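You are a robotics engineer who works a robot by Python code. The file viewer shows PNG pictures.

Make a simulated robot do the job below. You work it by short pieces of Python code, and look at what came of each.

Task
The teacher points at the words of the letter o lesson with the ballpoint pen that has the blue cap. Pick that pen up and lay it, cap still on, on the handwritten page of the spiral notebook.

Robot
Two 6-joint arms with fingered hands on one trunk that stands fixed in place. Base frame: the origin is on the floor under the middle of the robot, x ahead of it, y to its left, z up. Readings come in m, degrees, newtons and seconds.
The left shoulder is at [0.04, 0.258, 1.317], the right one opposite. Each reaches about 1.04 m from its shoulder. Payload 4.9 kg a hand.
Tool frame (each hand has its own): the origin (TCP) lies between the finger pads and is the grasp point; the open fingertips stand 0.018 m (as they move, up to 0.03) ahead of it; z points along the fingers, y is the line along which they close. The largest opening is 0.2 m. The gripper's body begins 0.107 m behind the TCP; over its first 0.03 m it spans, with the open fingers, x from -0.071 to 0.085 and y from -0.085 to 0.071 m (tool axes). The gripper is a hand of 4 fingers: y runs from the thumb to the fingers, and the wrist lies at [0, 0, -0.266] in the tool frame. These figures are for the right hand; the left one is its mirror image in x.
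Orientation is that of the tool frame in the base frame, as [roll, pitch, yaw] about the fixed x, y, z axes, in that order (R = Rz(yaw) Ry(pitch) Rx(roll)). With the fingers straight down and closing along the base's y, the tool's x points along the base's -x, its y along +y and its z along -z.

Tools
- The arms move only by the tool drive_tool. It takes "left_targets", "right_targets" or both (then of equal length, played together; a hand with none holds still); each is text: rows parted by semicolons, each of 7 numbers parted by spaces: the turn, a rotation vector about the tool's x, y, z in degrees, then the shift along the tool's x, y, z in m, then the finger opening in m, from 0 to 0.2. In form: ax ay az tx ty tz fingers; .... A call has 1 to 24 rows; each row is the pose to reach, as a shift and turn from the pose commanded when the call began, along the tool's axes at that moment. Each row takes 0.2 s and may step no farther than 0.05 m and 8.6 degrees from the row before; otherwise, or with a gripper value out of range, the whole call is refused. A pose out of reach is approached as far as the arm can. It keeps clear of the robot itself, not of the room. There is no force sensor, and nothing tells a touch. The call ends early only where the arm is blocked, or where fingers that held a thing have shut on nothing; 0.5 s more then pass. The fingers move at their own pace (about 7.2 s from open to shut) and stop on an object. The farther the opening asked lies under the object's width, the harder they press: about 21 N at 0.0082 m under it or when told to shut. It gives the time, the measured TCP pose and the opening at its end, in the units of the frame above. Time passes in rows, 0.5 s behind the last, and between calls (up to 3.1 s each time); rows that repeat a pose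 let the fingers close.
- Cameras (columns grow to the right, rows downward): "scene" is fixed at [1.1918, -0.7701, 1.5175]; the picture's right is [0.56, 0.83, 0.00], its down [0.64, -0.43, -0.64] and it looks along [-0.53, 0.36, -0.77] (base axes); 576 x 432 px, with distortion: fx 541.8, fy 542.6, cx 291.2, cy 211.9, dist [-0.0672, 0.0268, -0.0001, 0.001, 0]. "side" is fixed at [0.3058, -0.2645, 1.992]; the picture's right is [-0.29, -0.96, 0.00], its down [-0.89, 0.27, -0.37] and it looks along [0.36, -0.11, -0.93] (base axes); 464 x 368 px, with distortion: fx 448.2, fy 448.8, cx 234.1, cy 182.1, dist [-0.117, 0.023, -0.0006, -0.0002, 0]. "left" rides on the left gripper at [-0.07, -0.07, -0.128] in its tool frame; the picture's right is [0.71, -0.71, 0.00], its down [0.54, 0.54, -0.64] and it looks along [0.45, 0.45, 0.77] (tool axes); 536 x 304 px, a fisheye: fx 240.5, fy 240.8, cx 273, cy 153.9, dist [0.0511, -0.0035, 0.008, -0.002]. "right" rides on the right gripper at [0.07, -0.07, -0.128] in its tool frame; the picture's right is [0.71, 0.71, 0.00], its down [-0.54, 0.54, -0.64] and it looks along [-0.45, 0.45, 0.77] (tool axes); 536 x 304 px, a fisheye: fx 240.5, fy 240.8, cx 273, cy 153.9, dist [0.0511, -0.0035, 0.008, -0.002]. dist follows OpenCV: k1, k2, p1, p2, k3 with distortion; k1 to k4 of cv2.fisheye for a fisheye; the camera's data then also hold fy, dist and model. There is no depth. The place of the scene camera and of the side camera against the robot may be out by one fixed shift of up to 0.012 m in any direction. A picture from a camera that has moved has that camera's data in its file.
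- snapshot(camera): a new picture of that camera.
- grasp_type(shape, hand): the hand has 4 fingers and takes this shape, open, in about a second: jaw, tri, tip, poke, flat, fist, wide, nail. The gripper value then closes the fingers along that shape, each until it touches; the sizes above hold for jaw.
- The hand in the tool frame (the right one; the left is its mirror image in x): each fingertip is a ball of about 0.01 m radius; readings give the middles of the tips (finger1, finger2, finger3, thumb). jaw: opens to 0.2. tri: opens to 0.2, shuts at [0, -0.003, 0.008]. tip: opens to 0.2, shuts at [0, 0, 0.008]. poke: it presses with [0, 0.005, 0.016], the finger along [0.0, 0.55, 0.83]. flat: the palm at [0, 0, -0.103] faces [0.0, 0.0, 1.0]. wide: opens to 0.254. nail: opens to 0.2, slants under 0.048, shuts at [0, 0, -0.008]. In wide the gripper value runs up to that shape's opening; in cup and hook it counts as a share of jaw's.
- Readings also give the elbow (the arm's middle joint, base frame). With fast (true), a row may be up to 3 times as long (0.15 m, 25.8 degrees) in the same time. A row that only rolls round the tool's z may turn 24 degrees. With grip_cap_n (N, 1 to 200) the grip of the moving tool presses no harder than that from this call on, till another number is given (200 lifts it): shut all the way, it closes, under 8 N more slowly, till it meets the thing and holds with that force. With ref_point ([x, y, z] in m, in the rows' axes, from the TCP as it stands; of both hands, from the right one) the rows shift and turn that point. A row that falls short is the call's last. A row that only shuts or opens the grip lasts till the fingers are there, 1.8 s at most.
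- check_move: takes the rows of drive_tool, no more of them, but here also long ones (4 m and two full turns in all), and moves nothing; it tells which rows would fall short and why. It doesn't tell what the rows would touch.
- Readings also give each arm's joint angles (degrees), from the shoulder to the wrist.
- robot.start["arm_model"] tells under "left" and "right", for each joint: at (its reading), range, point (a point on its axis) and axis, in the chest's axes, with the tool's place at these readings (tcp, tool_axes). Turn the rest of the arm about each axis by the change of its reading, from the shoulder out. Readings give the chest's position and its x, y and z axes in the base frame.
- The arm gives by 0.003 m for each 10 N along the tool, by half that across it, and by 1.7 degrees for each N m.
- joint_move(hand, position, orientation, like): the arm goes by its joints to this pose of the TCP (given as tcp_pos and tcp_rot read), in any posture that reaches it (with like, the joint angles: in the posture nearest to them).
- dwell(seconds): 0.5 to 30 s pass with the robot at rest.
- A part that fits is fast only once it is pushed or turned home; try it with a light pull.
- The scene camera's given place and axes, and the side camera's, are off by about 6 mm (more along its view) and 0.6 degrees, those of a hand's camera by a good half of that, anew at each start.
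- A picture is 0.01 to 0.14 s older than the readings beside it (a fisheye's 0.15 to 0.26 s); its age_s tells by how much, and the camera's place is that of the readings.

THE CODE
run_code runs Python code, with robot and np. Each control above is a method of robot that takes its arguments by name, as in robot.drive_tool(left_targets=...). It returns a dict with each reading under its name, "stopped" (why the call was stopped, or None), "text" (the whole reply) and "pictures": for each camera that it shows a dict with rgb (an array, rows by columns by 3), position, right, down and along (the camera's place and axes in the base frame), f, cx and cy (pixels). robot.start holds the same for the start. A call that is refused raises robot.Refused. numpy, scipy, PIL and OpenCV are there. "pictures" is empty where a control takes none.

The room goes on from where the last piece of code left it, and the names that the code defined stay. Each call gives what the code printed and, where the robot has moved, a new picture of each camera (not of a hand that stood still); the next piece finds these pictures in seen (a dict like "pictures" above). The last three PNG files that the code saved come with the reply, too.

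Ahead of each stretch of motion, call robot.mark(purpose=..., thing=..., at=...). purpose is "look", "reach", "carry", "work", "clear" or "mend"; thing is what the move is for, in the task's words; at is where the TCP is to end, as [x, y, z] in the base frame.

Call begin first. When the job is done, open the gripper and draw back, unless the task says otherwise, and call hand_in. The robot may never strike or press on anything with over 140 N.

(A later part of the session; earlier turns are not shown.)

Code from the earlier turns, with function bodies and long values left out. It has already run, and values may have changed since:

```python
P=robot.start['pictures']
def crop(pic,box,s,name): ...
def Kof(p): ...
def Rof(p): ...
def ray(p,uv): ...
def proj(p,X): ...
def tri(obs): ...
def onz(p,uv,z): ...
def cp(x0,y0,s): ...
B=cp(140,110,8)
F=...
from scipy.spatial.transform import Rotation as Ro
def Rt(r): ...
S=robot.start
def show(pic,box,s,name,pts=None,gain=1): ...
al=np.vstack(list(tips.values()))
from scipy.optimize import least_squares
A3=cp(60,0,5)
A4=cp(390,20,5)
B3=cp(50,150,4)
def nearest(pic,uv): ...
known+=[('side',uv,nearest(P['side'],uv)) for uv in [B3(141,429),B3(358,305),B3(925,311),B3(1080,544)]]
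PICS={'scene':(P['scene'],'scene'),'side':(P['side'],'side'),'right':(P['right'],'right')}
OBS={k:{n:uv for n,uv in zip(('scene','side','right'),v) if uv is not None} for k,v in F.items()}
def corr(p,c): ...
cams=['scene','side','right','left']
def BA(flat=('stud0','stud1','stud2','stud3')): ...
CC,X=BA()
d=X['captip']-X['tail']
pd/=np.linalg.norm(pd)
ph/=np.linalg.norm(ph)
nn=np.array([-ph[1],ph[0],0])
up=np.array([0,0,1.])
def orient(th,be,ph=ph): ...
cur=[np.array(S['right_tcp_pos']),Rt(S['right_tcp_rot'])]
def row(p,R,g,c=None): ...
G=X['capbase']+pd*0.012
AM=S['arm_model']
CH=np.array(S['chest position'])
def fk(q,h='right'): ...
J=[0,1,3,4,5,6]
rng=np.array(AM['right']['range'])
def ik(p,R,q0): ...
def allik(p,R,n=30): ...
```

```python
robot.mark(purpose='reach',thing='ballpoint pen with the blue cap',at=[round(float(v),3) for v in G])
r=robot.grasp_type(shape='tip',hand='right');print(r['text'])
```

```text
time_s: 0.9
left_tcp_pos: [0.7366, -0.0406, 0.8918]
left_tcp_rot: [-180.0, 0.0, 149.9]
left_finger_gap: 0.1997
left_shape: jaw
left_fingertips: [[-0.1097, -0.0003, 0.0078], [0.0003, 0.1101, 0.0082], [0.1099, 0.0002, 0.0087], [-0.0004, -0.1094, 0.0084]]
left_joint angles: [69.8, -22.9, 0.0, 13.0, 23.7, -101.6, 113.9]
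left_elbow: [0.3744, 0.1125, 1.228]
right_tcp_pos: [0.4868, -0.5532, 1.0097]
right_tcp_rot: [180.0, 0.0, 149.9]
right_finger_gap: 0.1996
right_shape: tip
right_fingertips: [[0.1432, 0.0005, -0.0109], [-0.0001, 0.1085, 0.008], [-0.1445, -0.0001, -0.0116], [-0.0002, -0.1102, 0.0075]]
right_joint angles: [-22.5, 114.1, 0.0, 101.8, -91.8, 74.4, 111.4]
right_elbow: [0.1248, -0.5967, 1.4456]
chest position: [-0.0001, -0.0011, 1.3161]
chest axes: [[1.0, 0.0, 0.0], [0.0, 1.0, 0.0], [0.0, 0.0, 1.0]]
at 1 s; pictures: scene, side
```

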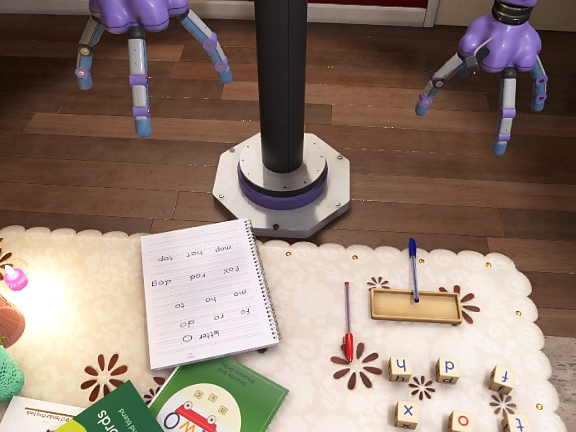

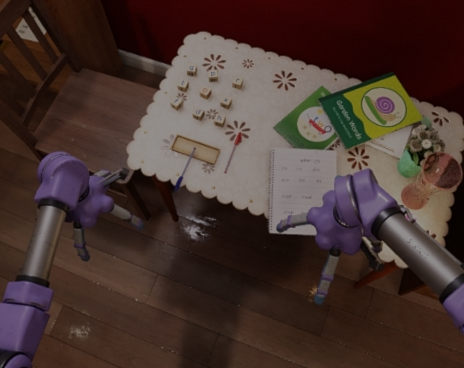

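```python
def seg(a,b,r,n=6): return [(*(np.array(a)*(1-t)+np.array(b)*t),r) for t in np.linspace(0,1,n)]
def body(q,h,gap=.2,tipshape=False):
    p,R,pts=fk(q,h);L=[];N=[];m=1 if h=='right' else -1
    def add(n,s): L.extend(s);N.extend([n]*len(s))
    for n,(dx,dy) in dict(f1=(m,0),f2=(0,1),f3=(-m,0),th=(0,-1)).items():
        d=np.array([dx,dy,0.]);Z=np.array([0,0,1.])
        if tipshape and dx: ch=[(.05,-.107),(.1,-.06),(.145,-.011)]
        else: ch=[(.05,-.107),(.06+gap*.19,-.055),(.01+gap/2,.008)]
        for a,b in zip(ch,ch[1:]): add(n,seg(d*a[0]+Z*a[1],d*b[0]+Z*b[1],.013))
    for a in np.linspace(0,2*np.pi,12,endpoint=False): add('palm',[(.05*np.cos(a),.05*np.sin(a),-.135,.03)])
    add('wrist',seg((0,0,-.17),(0,0,-.28),.055));add('cam',[(m*.07,-.07,-.135,.022)])
    L=np.array(L);L[:,:3]=L[:,:3]@R.T+p;L=list(L)
    add('fore',seg(pts[3],pts[5],.055,12));add('upper',seg(pts[1],pts[3],.06,10))
    return np.array(L),N
qL=np.array(S['left_joint angles']);BL,NL=body(qL,'left')
def clear(q,gap):
    b,n=body(q,'right',gap,True);D=np.linalg.norm(b[:,None,:3]-BL[None,:,:3],axis=2)-b[:,None,3]-BL[None,:,3]
    i,j=np.unravel_index(D.argmin(),D.shape);return round(D.min(),3),n[i],NL[j]
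qs=[48.7,-1.4,0,26.6,-.2,-52.8,-31.7]
for th,be in [(30,10),(30,12),(27,15),(25,15),(22,20),(35,8)]:
  for off in [(0,0,0),(0,0,.04),(-.01,-.02,.08),(-.03,-.06,.11),(-.06,-.12,.13)]:
    R=orient(th,be);q,e=ik(G+off-.008*R[:,2],R,qs);print(th,be,off,q.round(0),round(e,1),clear(q,.04),clear(q,.2))
q0=np.array(S['right_joint angles']);R=orient(30,12);q1,e=ik(G+(-.06,-.12,.13),R,qs)
for t in np.linspace(0,1,11):
    q=q0*(1-t)+q1*t;p,Rr,_=fk(q);print(round(t,1),p.round(3),Rr[:,2].round(2),clear(q,.2))
```

```text
30 10 (0, 0, 0) [ 52.  -2.   0.  22.  -4. -52. -29.] 0.0 (np.float64(0.038), 'wrist', 'cam') (np.float64(0.038), 'wrist', 'cam')
30 10 (0, 0, 0.04) [ 46.  -2.   0.  37.   2. -64. -29.] 0.0 (np.float64(0.027), 'wrist', 'cam') (np.float64(0.027), 'wrist', 'cam')
30 10 (-0.01, -0.02, 0.08) [ 42.  -1.   0.  50.   8. -74. -30.] 0.0 (np.float64(0.049), 'wrist', 'cam') (np.float64(0.049), 'wrist', 'cam')
30 10 (-0.03, -0.06, 0.11) [ 38.   3.   0.  61.  16. -82. -30.] 0.0 (np.float64(0.093), 'wrist', 'cam') (np.float64(0.093), 'wrist', 'cam')
30 10 (-0.06, -0.12, 0.13) [ 34.  10.   0.  70.  25. -88. -31.] 0.0 (np.float64(0.146), 'palm', 'cam') (np.float64(0.146), 'palm', 'cam')
30 12 (0, 0, 0) [ 49.  -1.   0.  27.  -0. -53. -32.] 0.0 (np.float64(0.047), 'wrist', 'cam') (np.float64(0.047), 'wrist', 'cam')
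30 12 (0, 0, 0.04) [ 45.  -1.   0.  40.   5. -63. -31.] 0.0 (np.float64(0.037), 'wrist', 'cam') (np.float64(0.037), 'wrist', 'cam')
30 12 (-0.01, -0.02, 0.08) [ 41.   0.   0.  52.  11. -73. -31.] 0.0 (np.float64(0.057), 'wrist', 'cam') (np.float64(0.057), 'wrist', 'cam')
30 12 (-0.03, -0.06, 0.11) [ 37.   4.   0.  62.  18. -81. -32.] 0.0 (np.float64(0.099), 'palm', 'cam') (np.float64(0.099), 'palm', 'cam')
30 12 (-0.06, -0.12, 0.13) [ 33.  11.   0.  71.  28. -87. -32.] 0.0 (np.float64(0.15), 'palm', 'cam') (np.float64(0.15), 'palm', 'cam')
27 15 (0, 0, 0) [ 49.   0.   0.  27.   8. -53. -37.] 0.0 (np.float64(0.063), 'wrist', 'cam') (np.float64(0.063), 'wrist', 'cam')
27 15 (0, 0, 0.04) [ 45.   0.   0.  40.  12. -64. -35.] 0.0 (np.float64(0.054), 'fore', 'cam') (np.float64(0.054), 'fore', 'cam')
27 15 (-0.01, -0.02, 0.08) [ 41.   2.   0.  52.  18. -74. -34.] 0.0 (np.float64(0.073), 'wrist', 'cam') (np.float64(0.073), 'wrist', 'cam')
27 15 (-0.03, -0.06, 0.11) [ 38.   6.   0.  62.  25. -82. -33.] 0.0 (np.float64(0.106), 'palm', 'cam') (np.float64(0.106), 'palm', 'cam')
27 15 (-0.06, -0.12, 0.13) [ 34.  13.   0.  70.  34. -87. -33.] 0.0 (np.float64(0.159), 'palm', 'cam') (np.float64(0.159), 'palm', 'cam')
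25 15 (0, 0, 0) [ 52.   1.   0.  23.  10. -53. -38.] 0.0 (np.float64(0.064), 'wrist', 'cam') (np.float64(0.064), 'wrist', 'cam')
25 15 (0, 0, 0.04) [ 47.   1.   0.  37.  14. -65. -35.] 0.0 (np.float64(0.057), 'fore', 'cam') (np.float64(0.057), 'fore', 'cam')
25 15 (-0.01, -0.02, 0.08) [ 43.   2.   0.  50.  20. -75. -34.] 0.0 (np.float64(0.076), 'wrist', 'cam') (np.float64(0.076), 'wrist', 'cam')
25 15 (-0.03, -0.06, 0.11) [ 39.   6.   0.  60.  27. -83. -33.] 0.0 (np.float64(0.107), 'palm', 'cam') (np.float64(0.107), 'palm', 'cam')
25 15 (-0.06, -0.12, 0.13) [ 35.  13.   0.  68.  36. -89. -33.] 0.0 (np.float64(0.16), 'palm', 'cam') (np.float64(0.16), 'palm', 'cam')
22 20 (0, 0, 0) [ 51.   3.   0.  24.  21. -53. -45.] 0.0 (np.float64(0.092), 'wrist', 'cam') (np.float64(0.092), 'wrist', 'cam')
22 20 (0, 0, 0.04) [ 46.   3.   0.  38.  24. -64. -41.] 0.0 (np.float64(0.084), 'wrist', 'cam') (np.float64(0.084), 'wrist', 'cam')
22 20 (-0.01, -0.02, 0.08) [ 43.   5.   0.  50.  29. -75. -37.] 0.0 (np.float64(0.098), 'palm', 'cam') (np.float64(0.098), 'palm', 'cam')
22 20 (-0.03, -0.06, 0.11) [ 39.   9.   0.  59.  36. -83. -36.] 0.0 (np.float64(0.119), 'palm', 'cam') (np.float64(0.119), 'palm', 'cam')
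22 20 (-0.06, -0.12, 0.13) [ 35.  16.   0.  67.  45. -88. -35.] 0.0 (np.float64(0.165), 'f1', 'th') (np.float64(0.165), 'f1', 'th')
35 8 (0, 0, 0) [ 49.  -4.   0.  25. -13. -51. -23.] 0.0 (np.float64(0.019), 'wrist', 'th') (np.float64(0.019), 'wrist', 'th')
35 8 (0, 0, 0.04) [ 44.  -4.   0.  39.  -7. -62. -25.] 0.0 (np.float64(0.016), 'wrist', 'cam') (np.float64(0.016), 'wrist', 'cam')
35 8 (-0.01, -0.02, 0.08) [ 40.  -2.   0.  52.  -0. -71. -27.] 0.0 (np.float64(0.034), 'wrist', 'cam') (np.float64(0.034), 'wrist', 'cam')
35 8 (-0.03, -0.06, 0.11) [ 36.   1.   0.  63.   8. -79. -29.] 0.0 (np.float64(0.079), 'wrist', 'cam') (np.float64(0.079), 'wrist', 'cam')
35 8 (-0.06, -0.12, 0.13) [ 31.   8.   0.  72.  17. -84. -31.] 0.0 (np.float64(0.14), 'palm', 'cam') (np.float64(0.14), 'palm', 'cam')
0.0 [ 0.487 -0.555  1.008] [ 0. -0. -1.] (np.float64(0.341), 'f2', 'th')
0.1 [ 0.566 -0.53   1.028] [ 0.34  0.25 -0.91] (np.float64(0.3), 'f2', 'cam')
0.2 [ 0.641 -0.53   1.076] [ 0.65  0.37 -0.66] (np.float64(0.298), 'f2', 'cam')
0.3 [ 0.699 -0.563  1.133] [ 0.88  0.32 -0.35] (np.float64(0.342), 'f2', 'cam')
0.4 [ 0.732 -0.622  1.172] [ 0.99  0.13 -0.08] (np.float64(0.356), 'upper', 'upper')
0.5 [ 0.746 -0.686  1.173] [ 0.99 -0.15  0.07] (np.float64(0.356), 'upper', 'upper')
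0.6 [ 0.751 -0.73   1.129] [ 0.91 -0.41  0.03] (np.float64(0.356), 'upper', 'upper')
0.7 [ 0.758 -0.73   1.051] [ 0.81 -0.56 -0.15] (np.float64(0.356), 'upper', 'upper')
0.8 [ 0.772 -0.671  0.964] [ 0.72 -0.56 -0.42] (np.float64(0.348), 'wrist', 'cam')
0.9 [ 0.789 -0.557  0.893] [ 0.62 -0.41 -0.67] (np.float64(0.266), 'wrist', 'cam')
1.0 [ 0.798 -0.402  0.86 ] [ 0.51 -0.15 -0.85] (np.float64(0.153), 'palm', 'cam')
at 1 s; pictures: none, as the robot has not moved
```

```python
Rg=orient(33,11);p1=G+np.array([-.06,-.10,.17])
q1,e=ik(p1,Rg,qs);print(q1,e,clear(q1,.2))
def brief(r):
    for k in ['stopped','time_s','right_tcp_pos','right_tcp_rot','right_finger_gap','right_fingertips','right_joint angles']: print(k,r.get(k))
try:
    r=robot.joint_move(hand='right',position=[float(v) for v in p1],orientation=[float(v) for v in Ro.from_matrix(Rg).as_euler('xyz',degrees=True)],like=[float(v) for v in q1]);brief(r)
    cur=[p1,Rg]
except robot.Refused as ex: print('refused',ex)
```

```text
[ 33.03239084   8.1651193    0.          75.25548239  23.41465522 -89.78376355 -29.77693641] 6.985830952754156e-13 (np.float64(0.121), 'palm', 'cam')
stopped None
time_s 8.7
right_tcp_pos [0.7972, -0.3819, 0.901]
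right_tcp_rot [168.9, 32.9, 140.2]
right_finger_gap 0.1996
right_fingertips [[0.1467, -0.0002, -0.0122], [-0.0001, 0.1085, 0.008], [-0.146, -0.0002, -0.0129], [-0.0002, -0.1102, 0.0075]]
right_joint angles [33.0, 8.2, 0.0, 75.2, 23.5, -89.8, -29.6]
at 9 s; pictures: scene, right, side
```

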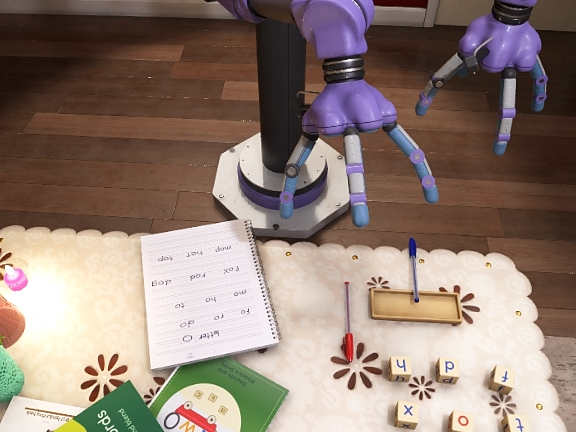

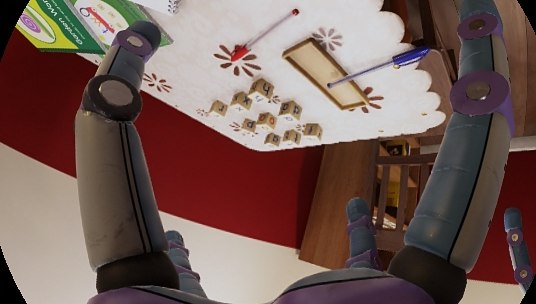

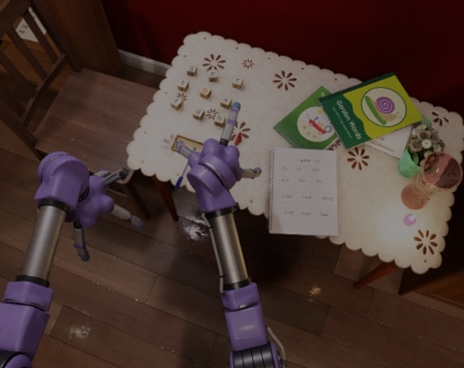

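```python
r1=r
def snap(c,n=4):
    ps=[robot.snapshot(camera=c)['pictures'][c] for i in range(n)]
    p=dict(ps[-1]);p['rgb']=np.mean([q['rgb'] for q in ps],axis=0).round().astype('uint8');return p
P1={c:snap(c) for c in('scene','side','right')}
tp=np.array(r['right_tcp_pos'])+np.array(r['right_fingertips'])@Rt(r['right_tcp_rot']).T
show(corr(P1['right'],CC['right']),(210,0,460,150),6,'a.png',np.array(list(X.values())))
show(corr(P1['scene'],CC['scene']),(260,110,460,240),6,'b.png',tp)
show(corr(P1['side'],CC['side']),(200,80,360,250),6,'c.png',tp,1.6)
G=X['capbase']+pd*0.017
for th,be in [(33,11),(35,9),(37,8),(40,7),(30,13)]:
    R=orient(th,be);p=G+(0,0,.003)-0.008*R[:,2];q,e=ik(p,R,qs)
    c=robot.check_move(right_targets=row(p+(0,0,.04),R,0.04)+';'+row(p,R,0.04))
    print(th,be,q.round(0),clear(q,.04),c['text'])
```

```text
33 11 [ 48.  -2.   0.  27.  -5. -52. -29.] (np.float64(0.041), 'wrist', 'th') every row is in reach
right fingertips at the last pose, as now bent (base frame): [[0.756, -0.204, 0.672], [0.921, -0.196, 0.751], [0.945, -0.359, 0.831], [0.802, -0.376, 0.716]]
35 9 [ 49.  -3.   0.  26. -11. -51. -25.] (np.float64(0.027), 'wrist', 'th') every row is in reach
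right fingertips at the last pose, as now bent (base frame): [[0.758, -0.204, 0.667], [0.923, -0.196, 0.748], [0.943, -0.357, 0.835], [0.8, -0.376, 0.72]]
37 8 [ 48.  -4.   0.  26. -16. -50. -22.] (np.float64(0.016), 'wrist', 'th') every row is in reach
right fingertips at the last pose, as now bent (base frame): [[0.76, -0.206, 0.663], [0.923, -0.196, 0.746], [0.94, -0.354, 0.838], [0.799, -0.375, 0.722]]
40 7 [ 47.  -5.   0.  26. -22. -49. -18.] (np.float64(0.002), 'wrist', 'th') every row is in reach
right fingertips at the last pose, as now bent (base frame): [[0.764, -0.208, 0.656], [0.924, -0.197, 0.744], [0.936, -0.35, 0.844], [0.799, -0.375, 0.724]]
30 13 [ 49.  -1.   0.  27.   1. -52. -33.] (np.float64(0.052), 'wrist', 'cam') every row is in reach
right fingertips at the last pose, as now bent (base frame): [[0.753, -0.202, 0.678], [0.92, -0.196, 0.755], [0.948, -0.363, 0.825], [0.803, -0.376, 0.712]]
at 9 s; pictures: scene, side, a.png, b.png, c.png
```

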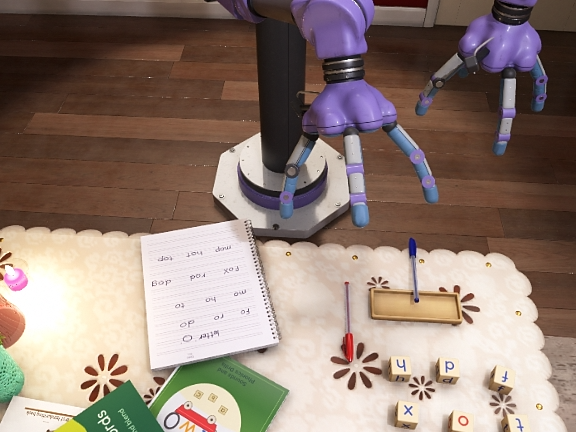

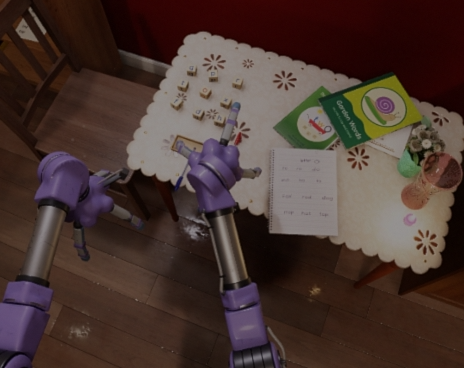

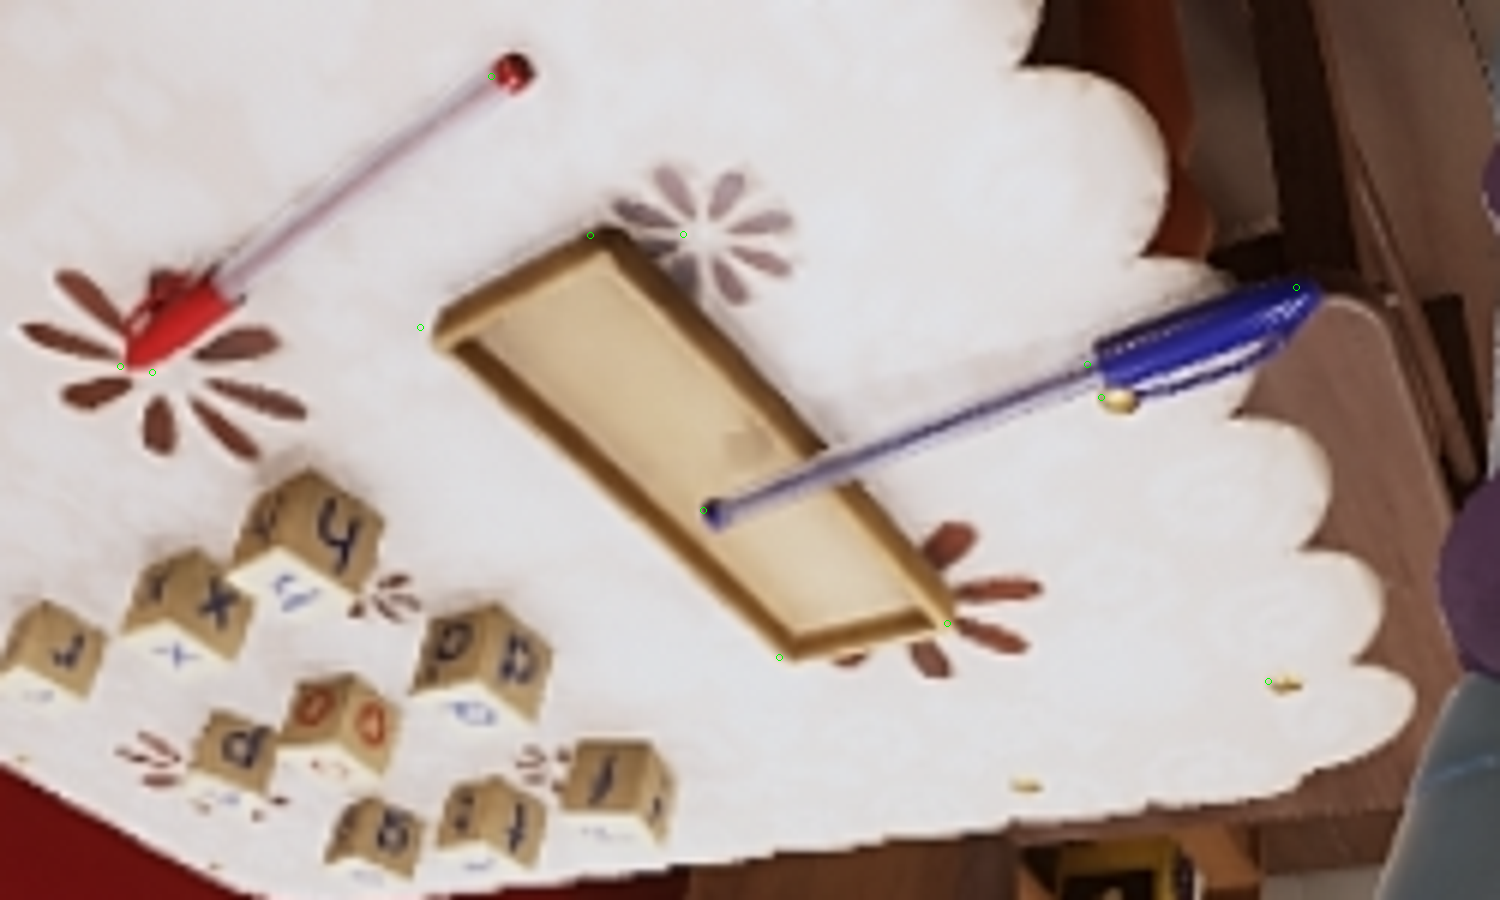

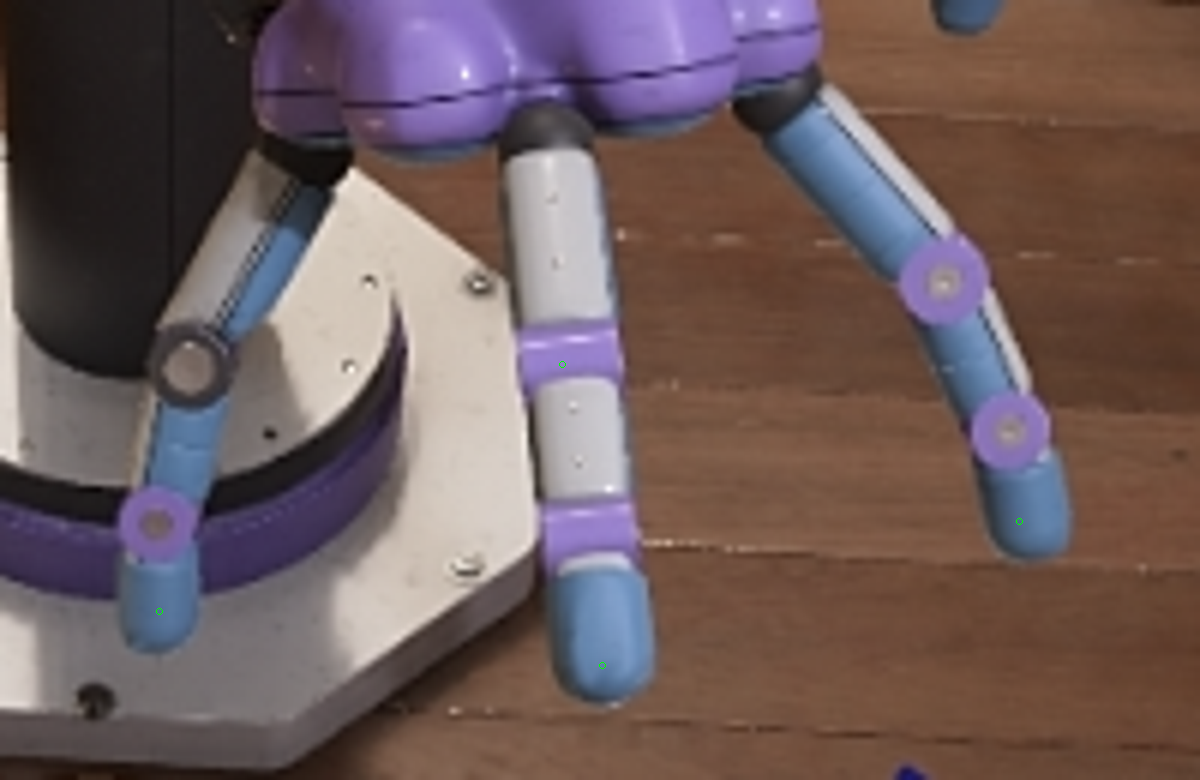

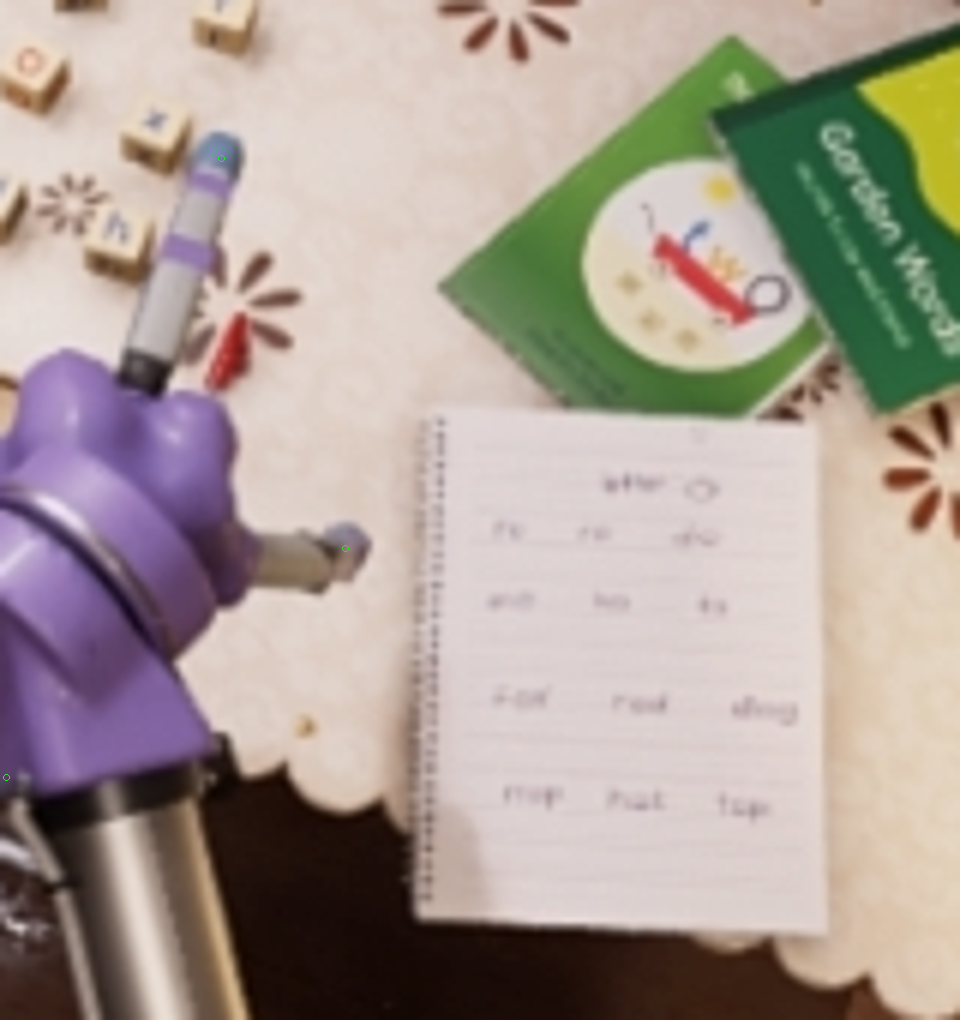

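```python
C4=cp(210,0,6);PICS['r1']=(P1['right'],'right')
for k,uv in dict(captip=(1318,289),capbase=(1103,366),tail=(714,513),redtail=(514,72),redtip=(129,366),stud2=(1120,401),stud3=(1284,684),flower=(163,372),flower2=(701,234),trayA=(612,228),trayB=(958,622),trayC=(789,663),trayD=(432,338)).items(): OBS[k]['r1']=C4(*uv)
A5=cp(260,110,6);B5=cp(200,80,6)
known+=[('scene',A5(159,613),tp[3]),('scene',A5(1026,519),tp[1]),('scene',A5(603,660),tp[2]),('side',B5(218,155),tp[2]),('side',B5(347,544),tp[3])]
OBS['nb1']['side']=B5(828,934)
CC,X=BA()
def penfit():
    global pd,ph,nn,G
    pd=X['tail']-X['capbase'];pd/=np.linalg.norm(pd)
    ph=np.array([pd[0],pd[1],0]);ph/=np.linalg.norm(ph);nn=np.array([-ph[1],ph[0],0]);G=X['capbase']+pd*0.018
penfit();print(G,pd)
Rg=orient(34,10,ph)
p2=G+np.array([0,0,.035])-.008*Rg[:,2]-.008*ph
from scipy.spatial.transform import Slerp
def bez(pts,t):
    pts=[np.array(p,float) for p in pts]
    while len(pts)>1: pts=[a*(1-t)+b*t for a,b in zip(pts,pts[1:])]
    return pts[0]
def path(ctrl,R,n,g):
    sl=Slerp([0,1],Ro.from_matrix([cur[1],R]));out=[]
    for i in range(1,n+1):
        t=i/n;t=.5*t+.5*t*t*(3-2*t);out.append((bez([cur[0]]+ctrl,t),sl(t).as_matrix(),g))
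    return out
def rows(L): return ';'.join(row(*a) for a in L)
def go(L,**k):
    global cur
    r=robot.drive_tool(right_targets=rows(L),**k);cur=[L[-1][0],L[-1][1]];brief(r);return r
L=path([p2+(-.01,-.025,.05),p2],Rg,24,.034)
print([clear(ik(a,b,qs)[0],.2-i*.0055)[0] for i,(a,b,_) in enumerate(L)])
c=robot.check_move(right_targets=rows(L));print(c['text'])
if 'every row is in reach' in c['text']:
    robot.mark(purpose='reach',thing='ballpoint pen with the blue cap',at=[round(float(v),3) for v in p2])
    r2=go(L)
```

```text
cost 17.947809444880235 214
scene [-0.0026  0.0008 -0.0004] [ 0.14  0.25 -0.13]
side [ 0.0059 -0.0015  0.006 ] [-0.24  0.33  0.02]
right [-0.0036 -0.0044 -0.0018] [-0.12  0.17  0.04]
left [-0.  0. -0.] [ 0.  0. -0.]
captip [ 0.8116 -0.2443  0.7205] [0.0017 0.0018 0.0026]
capbase [ 0.8476 -0.274   0.7266] [0.001  0.0011 0.0016]
tail [ 0.9238 -0.3367  0.738 ] [0.001  0.0009 0.0016]
redtail [ 0.8251 -0.4056  0.7237] [0.001  0.0009 0.0016]
redtip [ 0.9437 -0.4906  0.7261] [0.0017 0.0014 0.0024]
stud1 [ 0.7883 -0.3581  0.7197] [0.0011 0.0011 0.0015]
stud2 [ 0.8615 -0.2628  0.7197] [0.001  0.0011 0.0015]
stud3 [ 0.9352 -0.1683  0.7196] [0.0011 0.0012 0.0015]
flower [ 0.9524 -0.4844  0.7189] [0.001  0.0009 0.0017]
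flower2 [ 0.8574 -0.3613  0.7185] [0.001  0.0009 0.0016]
trayA [ 0.8573 -0.3795  0.7252] [0.0017 0.0014 0.0024]
trayB [ 0.9501 -0.2616  0.7274] [0.0018 0.0017 0.0025]
trayC [ 0.9918 -0.2961  0.7288] [0.0018 0.0017 0.0025]
trayD [ 0.9024 -0.4128  0.7269] [0.0018 0.0014 0.0024]
nb1 [ 0.5382 -0.6614  0.7296] [0.002  0.0016 0.0032]
nb2 [ 0.6067 -0.4727  0.7238] [0.002  0.0018 0.0032]
nb3 [ 0.8569 -0.5663  0.7339] [0.0023 0.002  0.0049]
nb4 [ 0.7897 -0.7541  0.7394] [0.002  0.0016 0.0032]
O [ 0.7733 -0.6838  0.7378] [0.0012 0.0009 0.002 ]
stud0 [ 0.715  -0.4532  0.7198] [0.0012 0.001  0.0015]
rod [ 0.6753 -0.6151  0.7323] [0.0012 0.0009 0.0018]
ho [ 0.7291 -0.6186  0.7346] [0.0012 0.0009 0.0019]
[ 0.86142452 -0.28532944  0.72869566] [ 0.76688016 -0.63140202  0.1150057 ]
[np.float64(0.118), np.float64(0.114), np.float64(0.11), np.float64(0.106), np.float64(0.102), np.float64(0.098), np.float64(0.094), np.float64(0.092), np.float64(0.085), np.float64(0.079), np.float64(0.072), np.float64(0.065), np.float64(0.06), np.float64(0.054), np.float64(0.049), np.float64(0.045), np.float64(0.041), np.float64(0.037), np.float64(0.035), np.float64(0.032), np.float64(0.03), np.float64(0.029), np.float64(0.028), np.float64(0.027)]
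every row is in reach
right fingertips at the last pose, as now bent (base frame): [[0.751, -0.199, 0.699], [0.915, -0.191, 0.779], [0.937, -0.353, 0.862], [0.795, -0.371, 0.748]]
stopped None
time_s 13.7
right_tcp_pos [0.8515, -0.2779, 0.7702]
right_tcp_rot [170.1, 33.9, 140.9]
right_finger_gap 0.0342
right_fingertips [[0.1467, -0.0002, -0.0122], [-0.0006, 0.0257, 0.008], [-0.146, -0.0002, -0.0129], [0.0, -0.0276, 0.0086]]
right_joint angles [43.1, -3.0, 0.0, 40.1, -3.3, -60.6, -28.2]
at 14 s; pictures: scene, right, side
```

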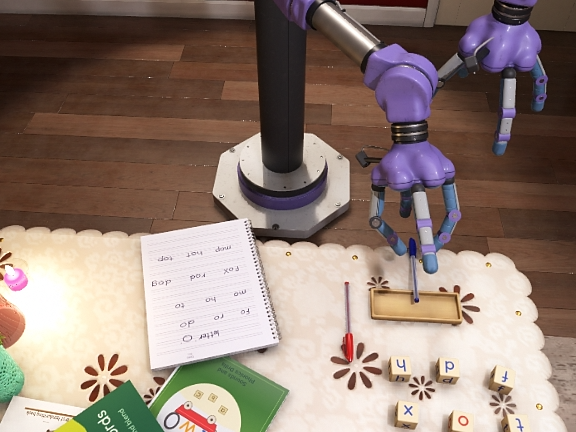

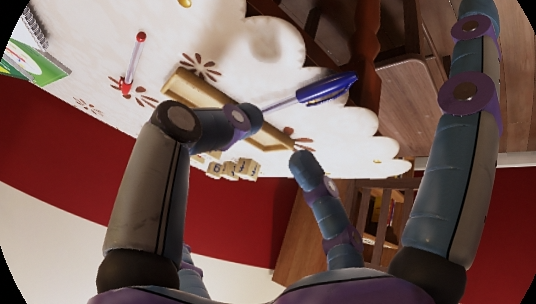

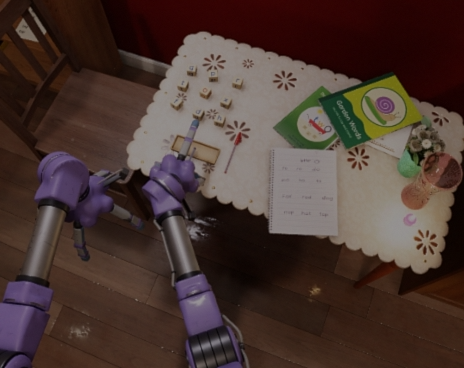

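```python
P2={c:snap(c) for c in('scene','side','right')}
def tipsw(r): return np.array(r['right_tcp_pos'])+np.array(r['right_fingertips'])@Rt(r['right_tcp_rot']).T
tp2=tipsw(r2);print(tp2)
pts=np.vstack([list(X.values()),tp2,G])
show(corr(P2['right'],CC['right']),(110,0,410,200),5,'a.png',pts,1.1)
show(corr(P2['scene'],CC['scene']),(355,195,475,325),8,'b.png',pts)
show(corr(P2['side'],CC['side']),(90,100,250,240),6,'c.png',pts,1.6)
```

```text
[[ 0.75037221 -0.1986724   0.69832562]
 [ 0.87021955 -0.25871716  0.7676609 ]
 [ 0.93853411 -0.35174251  0.86214997]
 [ 0.84100593 -0.30250171  0.75922958]]
at 14 s; pictures: a.png, b.png, c.png
```

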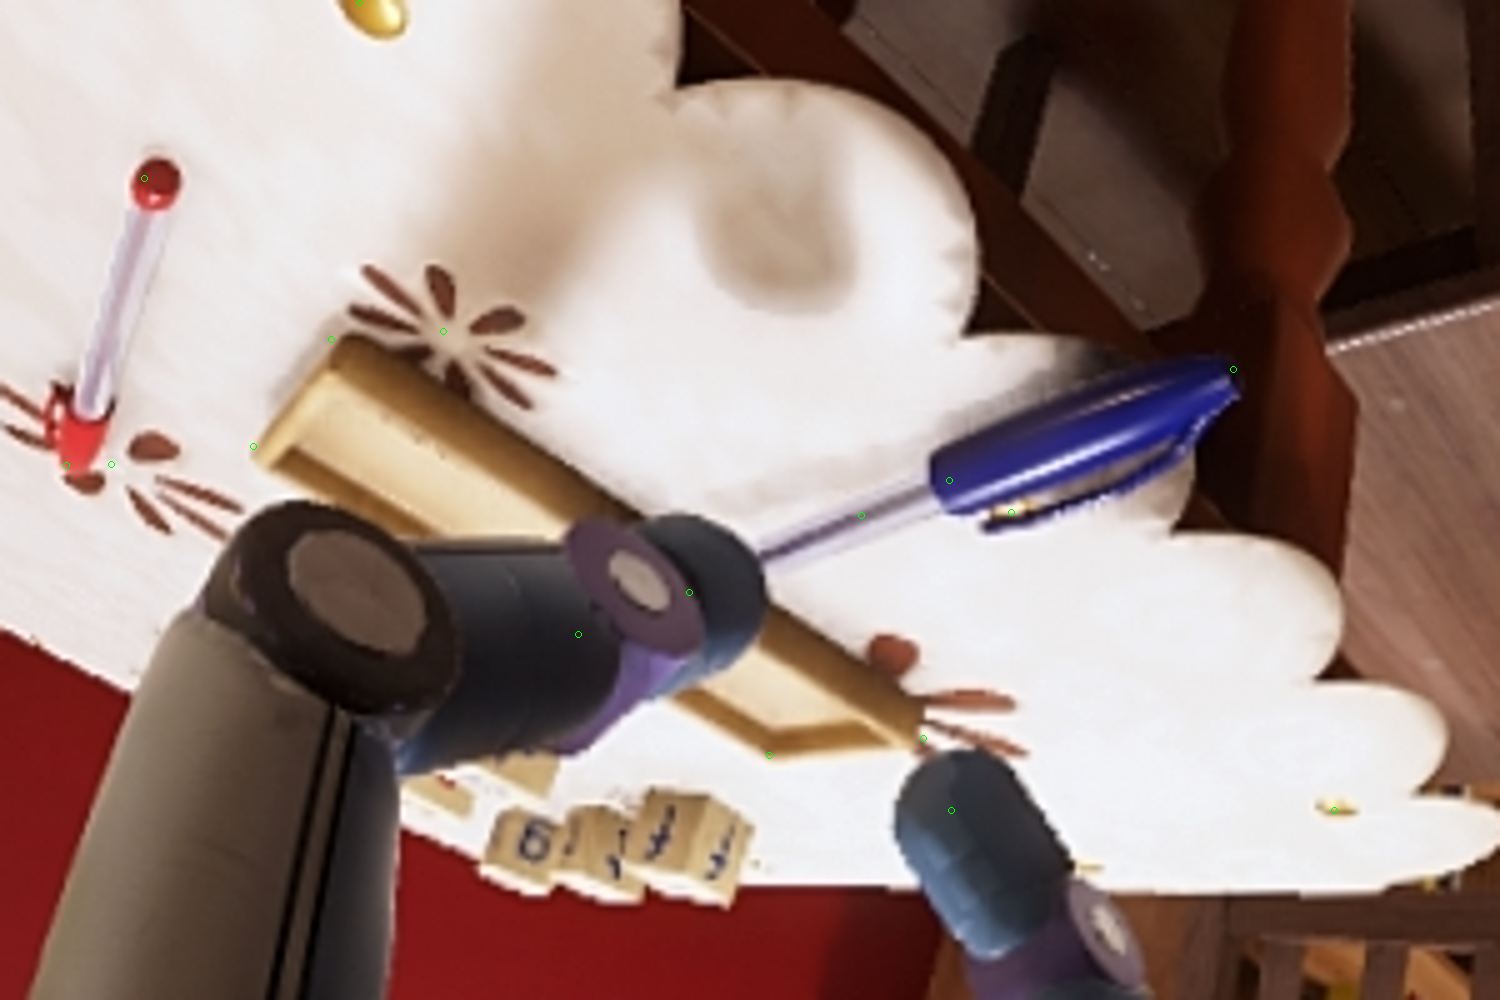

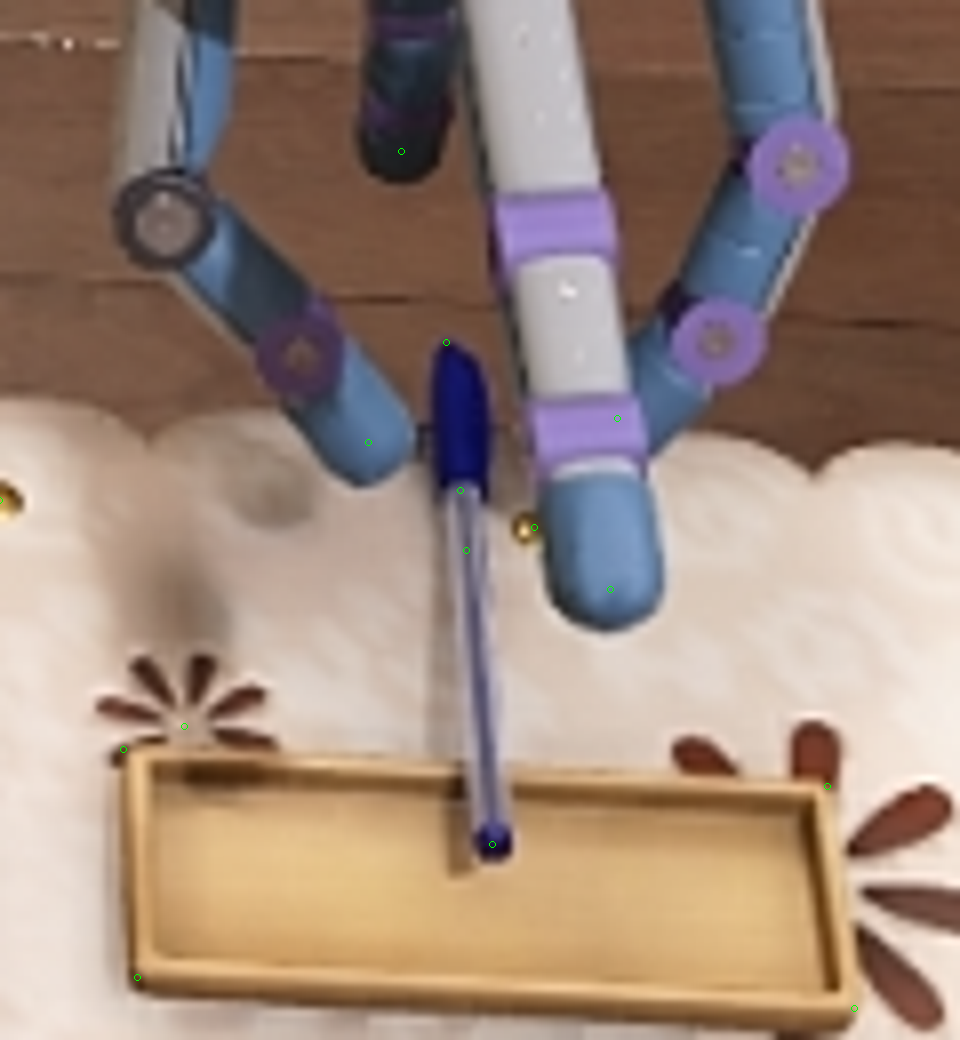

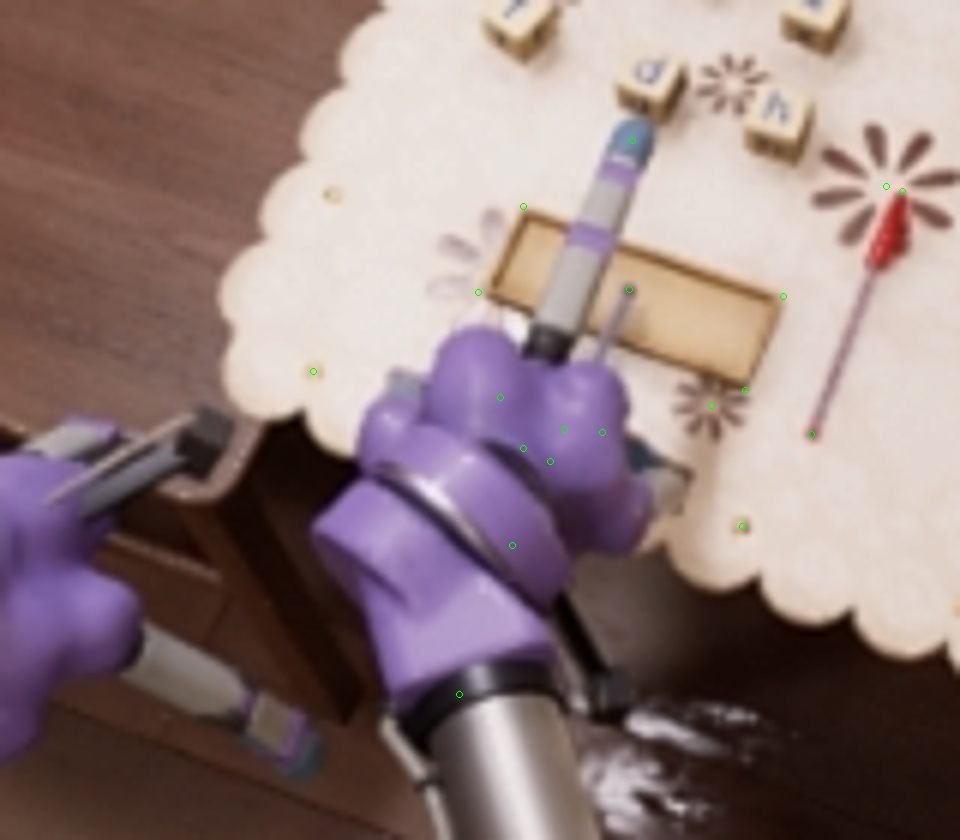

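```python
C6=cp(110,0,5);PICS['r2']=(P2['right'],'right')
for k,uv in dict(captip=(1238,374),capbase=(940,484),redtail=(156,183),redtip=(80,470),stud3=(1336,806),stud1=(374,8),flower2=(453,340),trayA=(342,340),trayB=(920,742),trayC=(770,758),trayD=(252,460)).items(): OBS[k]['r2']=C6(*uv)
A6=cp(355,195,8);B6=cp(90,100,6)
known+=[('scene',A6(365,440),tp2[3]),('scene',A6(401,145),tp2[0]),('scene',A6(607,582),tp2[2]),('side',B6(633,138),tp2[2])]
CC,X=BA();penfit();print(G,pd)
Q={n:corr(p,CC[m]) for n,(p,m) in PICS.items()}
# pen axis as the meeting of the planes seen by each camera
def plane(p,a,b):
    o,d1=ray(p,a);_,d2=ray(p,b);n=np.cross(d1,d2);return o,n/np.linalg.norm(n)
pl=[plane(Q['scene'],A6(463,495),A6(492,843)),plane(Q['r2'],C6(928,491),C6(762,560)),plane(Q['r1'],C4(1090,373),C4(714,513)),plane(Q['side'],B(336,528),B(440,306))]
Am=np.array([n for o,n in pl]+[ph]);bm=np.array([o@n for o,n in pl]+[ph@G]);G2=np.linalg.lstsq(Am,bm,rcond=None)[0];print(G2,Am@G2-bm)
```

```text
cost 31.281987281660736 244
scene [-0.0024 -0.0004 -0.0018] [ 0.03  0.24 -0.14]
side [ 0.0061 -0.0018  0.0052] [-0.26  0.32  0.02]
right [-0.0036 -0.0052 -0.0026] [-0.15  0.15  0.15]
left [ 0. -0. -0.] [-0.  0.  0.]
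captip [ 0.812  -0.2435  0.7196] [0.0016 0.0012 0.002 ]
capbase [ 0.8475 -0.2748  0.7267] [0.0009 0.0008 0.0013]
tail [ 0.9244 -0.3365  0.737 ] [0.0009 0.0009 0.0015]
redtail [ 0.8258 -0.4053  0.7221] [0.0009 0.0008 0.0013]
redtip [ 0.9451 -0.4902  0.7245] [0.0015 0.0013 0.0018]
stud1 [ 0.789  -0.3573  0.7181] [0.0008 0.0008 0.0013]
stud2 [ 0.862  -0.2621  0.7182] [0.0009 0.001  0.0013]
stud3 [ 0.9358 -0.1675  0.718 ] [0.0009 0.0009 0.0013]
flower [ 0.9529 -0.4846  0.7177] [0.0009 0.0008 0.0016]
flower2 [ 0.8583 -0.3606  0.7175] [0.0009 0.0008 0.0013]
trayA [ 0.858  -0.3791  0.7234] [0.0015 0.0011 0.0017]
trayB [ 0.9506 -0.2618  0.7274] [0.0018 0.0012 0.0018]
trayC [ 0.9925 -0.296   0.7283] [0.0017 0.0012 0.0018]
trayD [ 0.9029 -0.413   0.7277] [0.0015 0.0012 0.0017]
nb1 [ 0.5379 -0.6619  0.7281] [0.0019 0.0016 0.0031]
nb2 [ 0.6068 -0.4727  0.7226] [0.0019 0.0017 0.0031]
nb3 [ 0.8573 -0.5665  0.7328] [0.0023 0.002  0.0049]
nb4 [ 0.7899 -0.7549  0.7382] [0.0019 0.0016 0.003 ]
O [ 0.7735 -0.6844  0.7367] [0.0011 0.0008 0.0017]
stud0 [ 0.7153 -0.4531  0.7183] [0.0011 0.0009 0.0013]
rod [ 0.6753 -0.6155  0.7311] [0.0011 0.0008 0.0017]
ho [ 0.7293 -0.619   0.7335] [0.0011 0.0008 0.0017]
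[ 0.86148138 -0.28596789  0.72858468] [ 0.77547692 -0.62272416  0.10416414]
[ 0.86233289 -0.28490969  0.72741258] [-0.00001821 -0.0001194   0.00011323  0.00002469  0.00000136]
at 14 s; pictures: none, as the robot has not moved
```

```python
M=np.array([G2[0],G2[1],0.7302])+0.0003*nn
p3=M-0.008*Rg[:,2]
L=path([p3+(0,0,.015),p3],Rg,6,.02)
c=robot.check_move(right_targets=rows(L));print(c['text'])
if 'every row is in reach' in c['text']:
    robot.mark(purpose='reach',thing='ballpoint pen with the blue cap',at=[round(float(v),3) for v in p3])
    r3=go(L)
    P3={c:snap(c) for c in('scene','right')}
    tp3=tipsw(r3);print(tp3)
    pts=np.vstack([tp3,G2])
    show(corr(P3['right'],CC['right']),(190,70,400,210),7,'a.png',pts,1.1)
    show(corr(P3['scene'],CC['scene']),(355,205,475,325),8,'b.png',pts)
```

```text
every row is in reach
right fingertips at the last pose, as now bent (base frame): [[0.758, -0.203, 0.666], [0.877, -0.263, 0.734], [0.945, -0.357, 0.829], [0.848, -0.307, 0.726]]
stopped None
time_s 15.4
right_tcp_pos [0.8608, -0.2816, 0.7409]
right_tcp_rot [170.1, 34.0, 140.7]
right_finger_gap 0.0202
right_fingertips [[0.1428, -0.0001, -0.0113], [-0.0002, 0.0188, 0.0087], [-0.146, -0.0002, -0.0129], [-0.0006, -0.0164, 0.0066]]
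right_joint angles [49.8, -2.5, 0.0, 23.6, -9.2, -49.5, -27.0]
[[ 0.76308524 -0.20425929  0.67026163]
 [ 0.87591593 -0.26810665  0.73658628]
 [ 0.9474515  -0.35564411  0.83304899]
 [ 0.85570447 -0.29684042  0.73350776]]
at 15 s; pictures: scene, right, side, a.png, b.png
```

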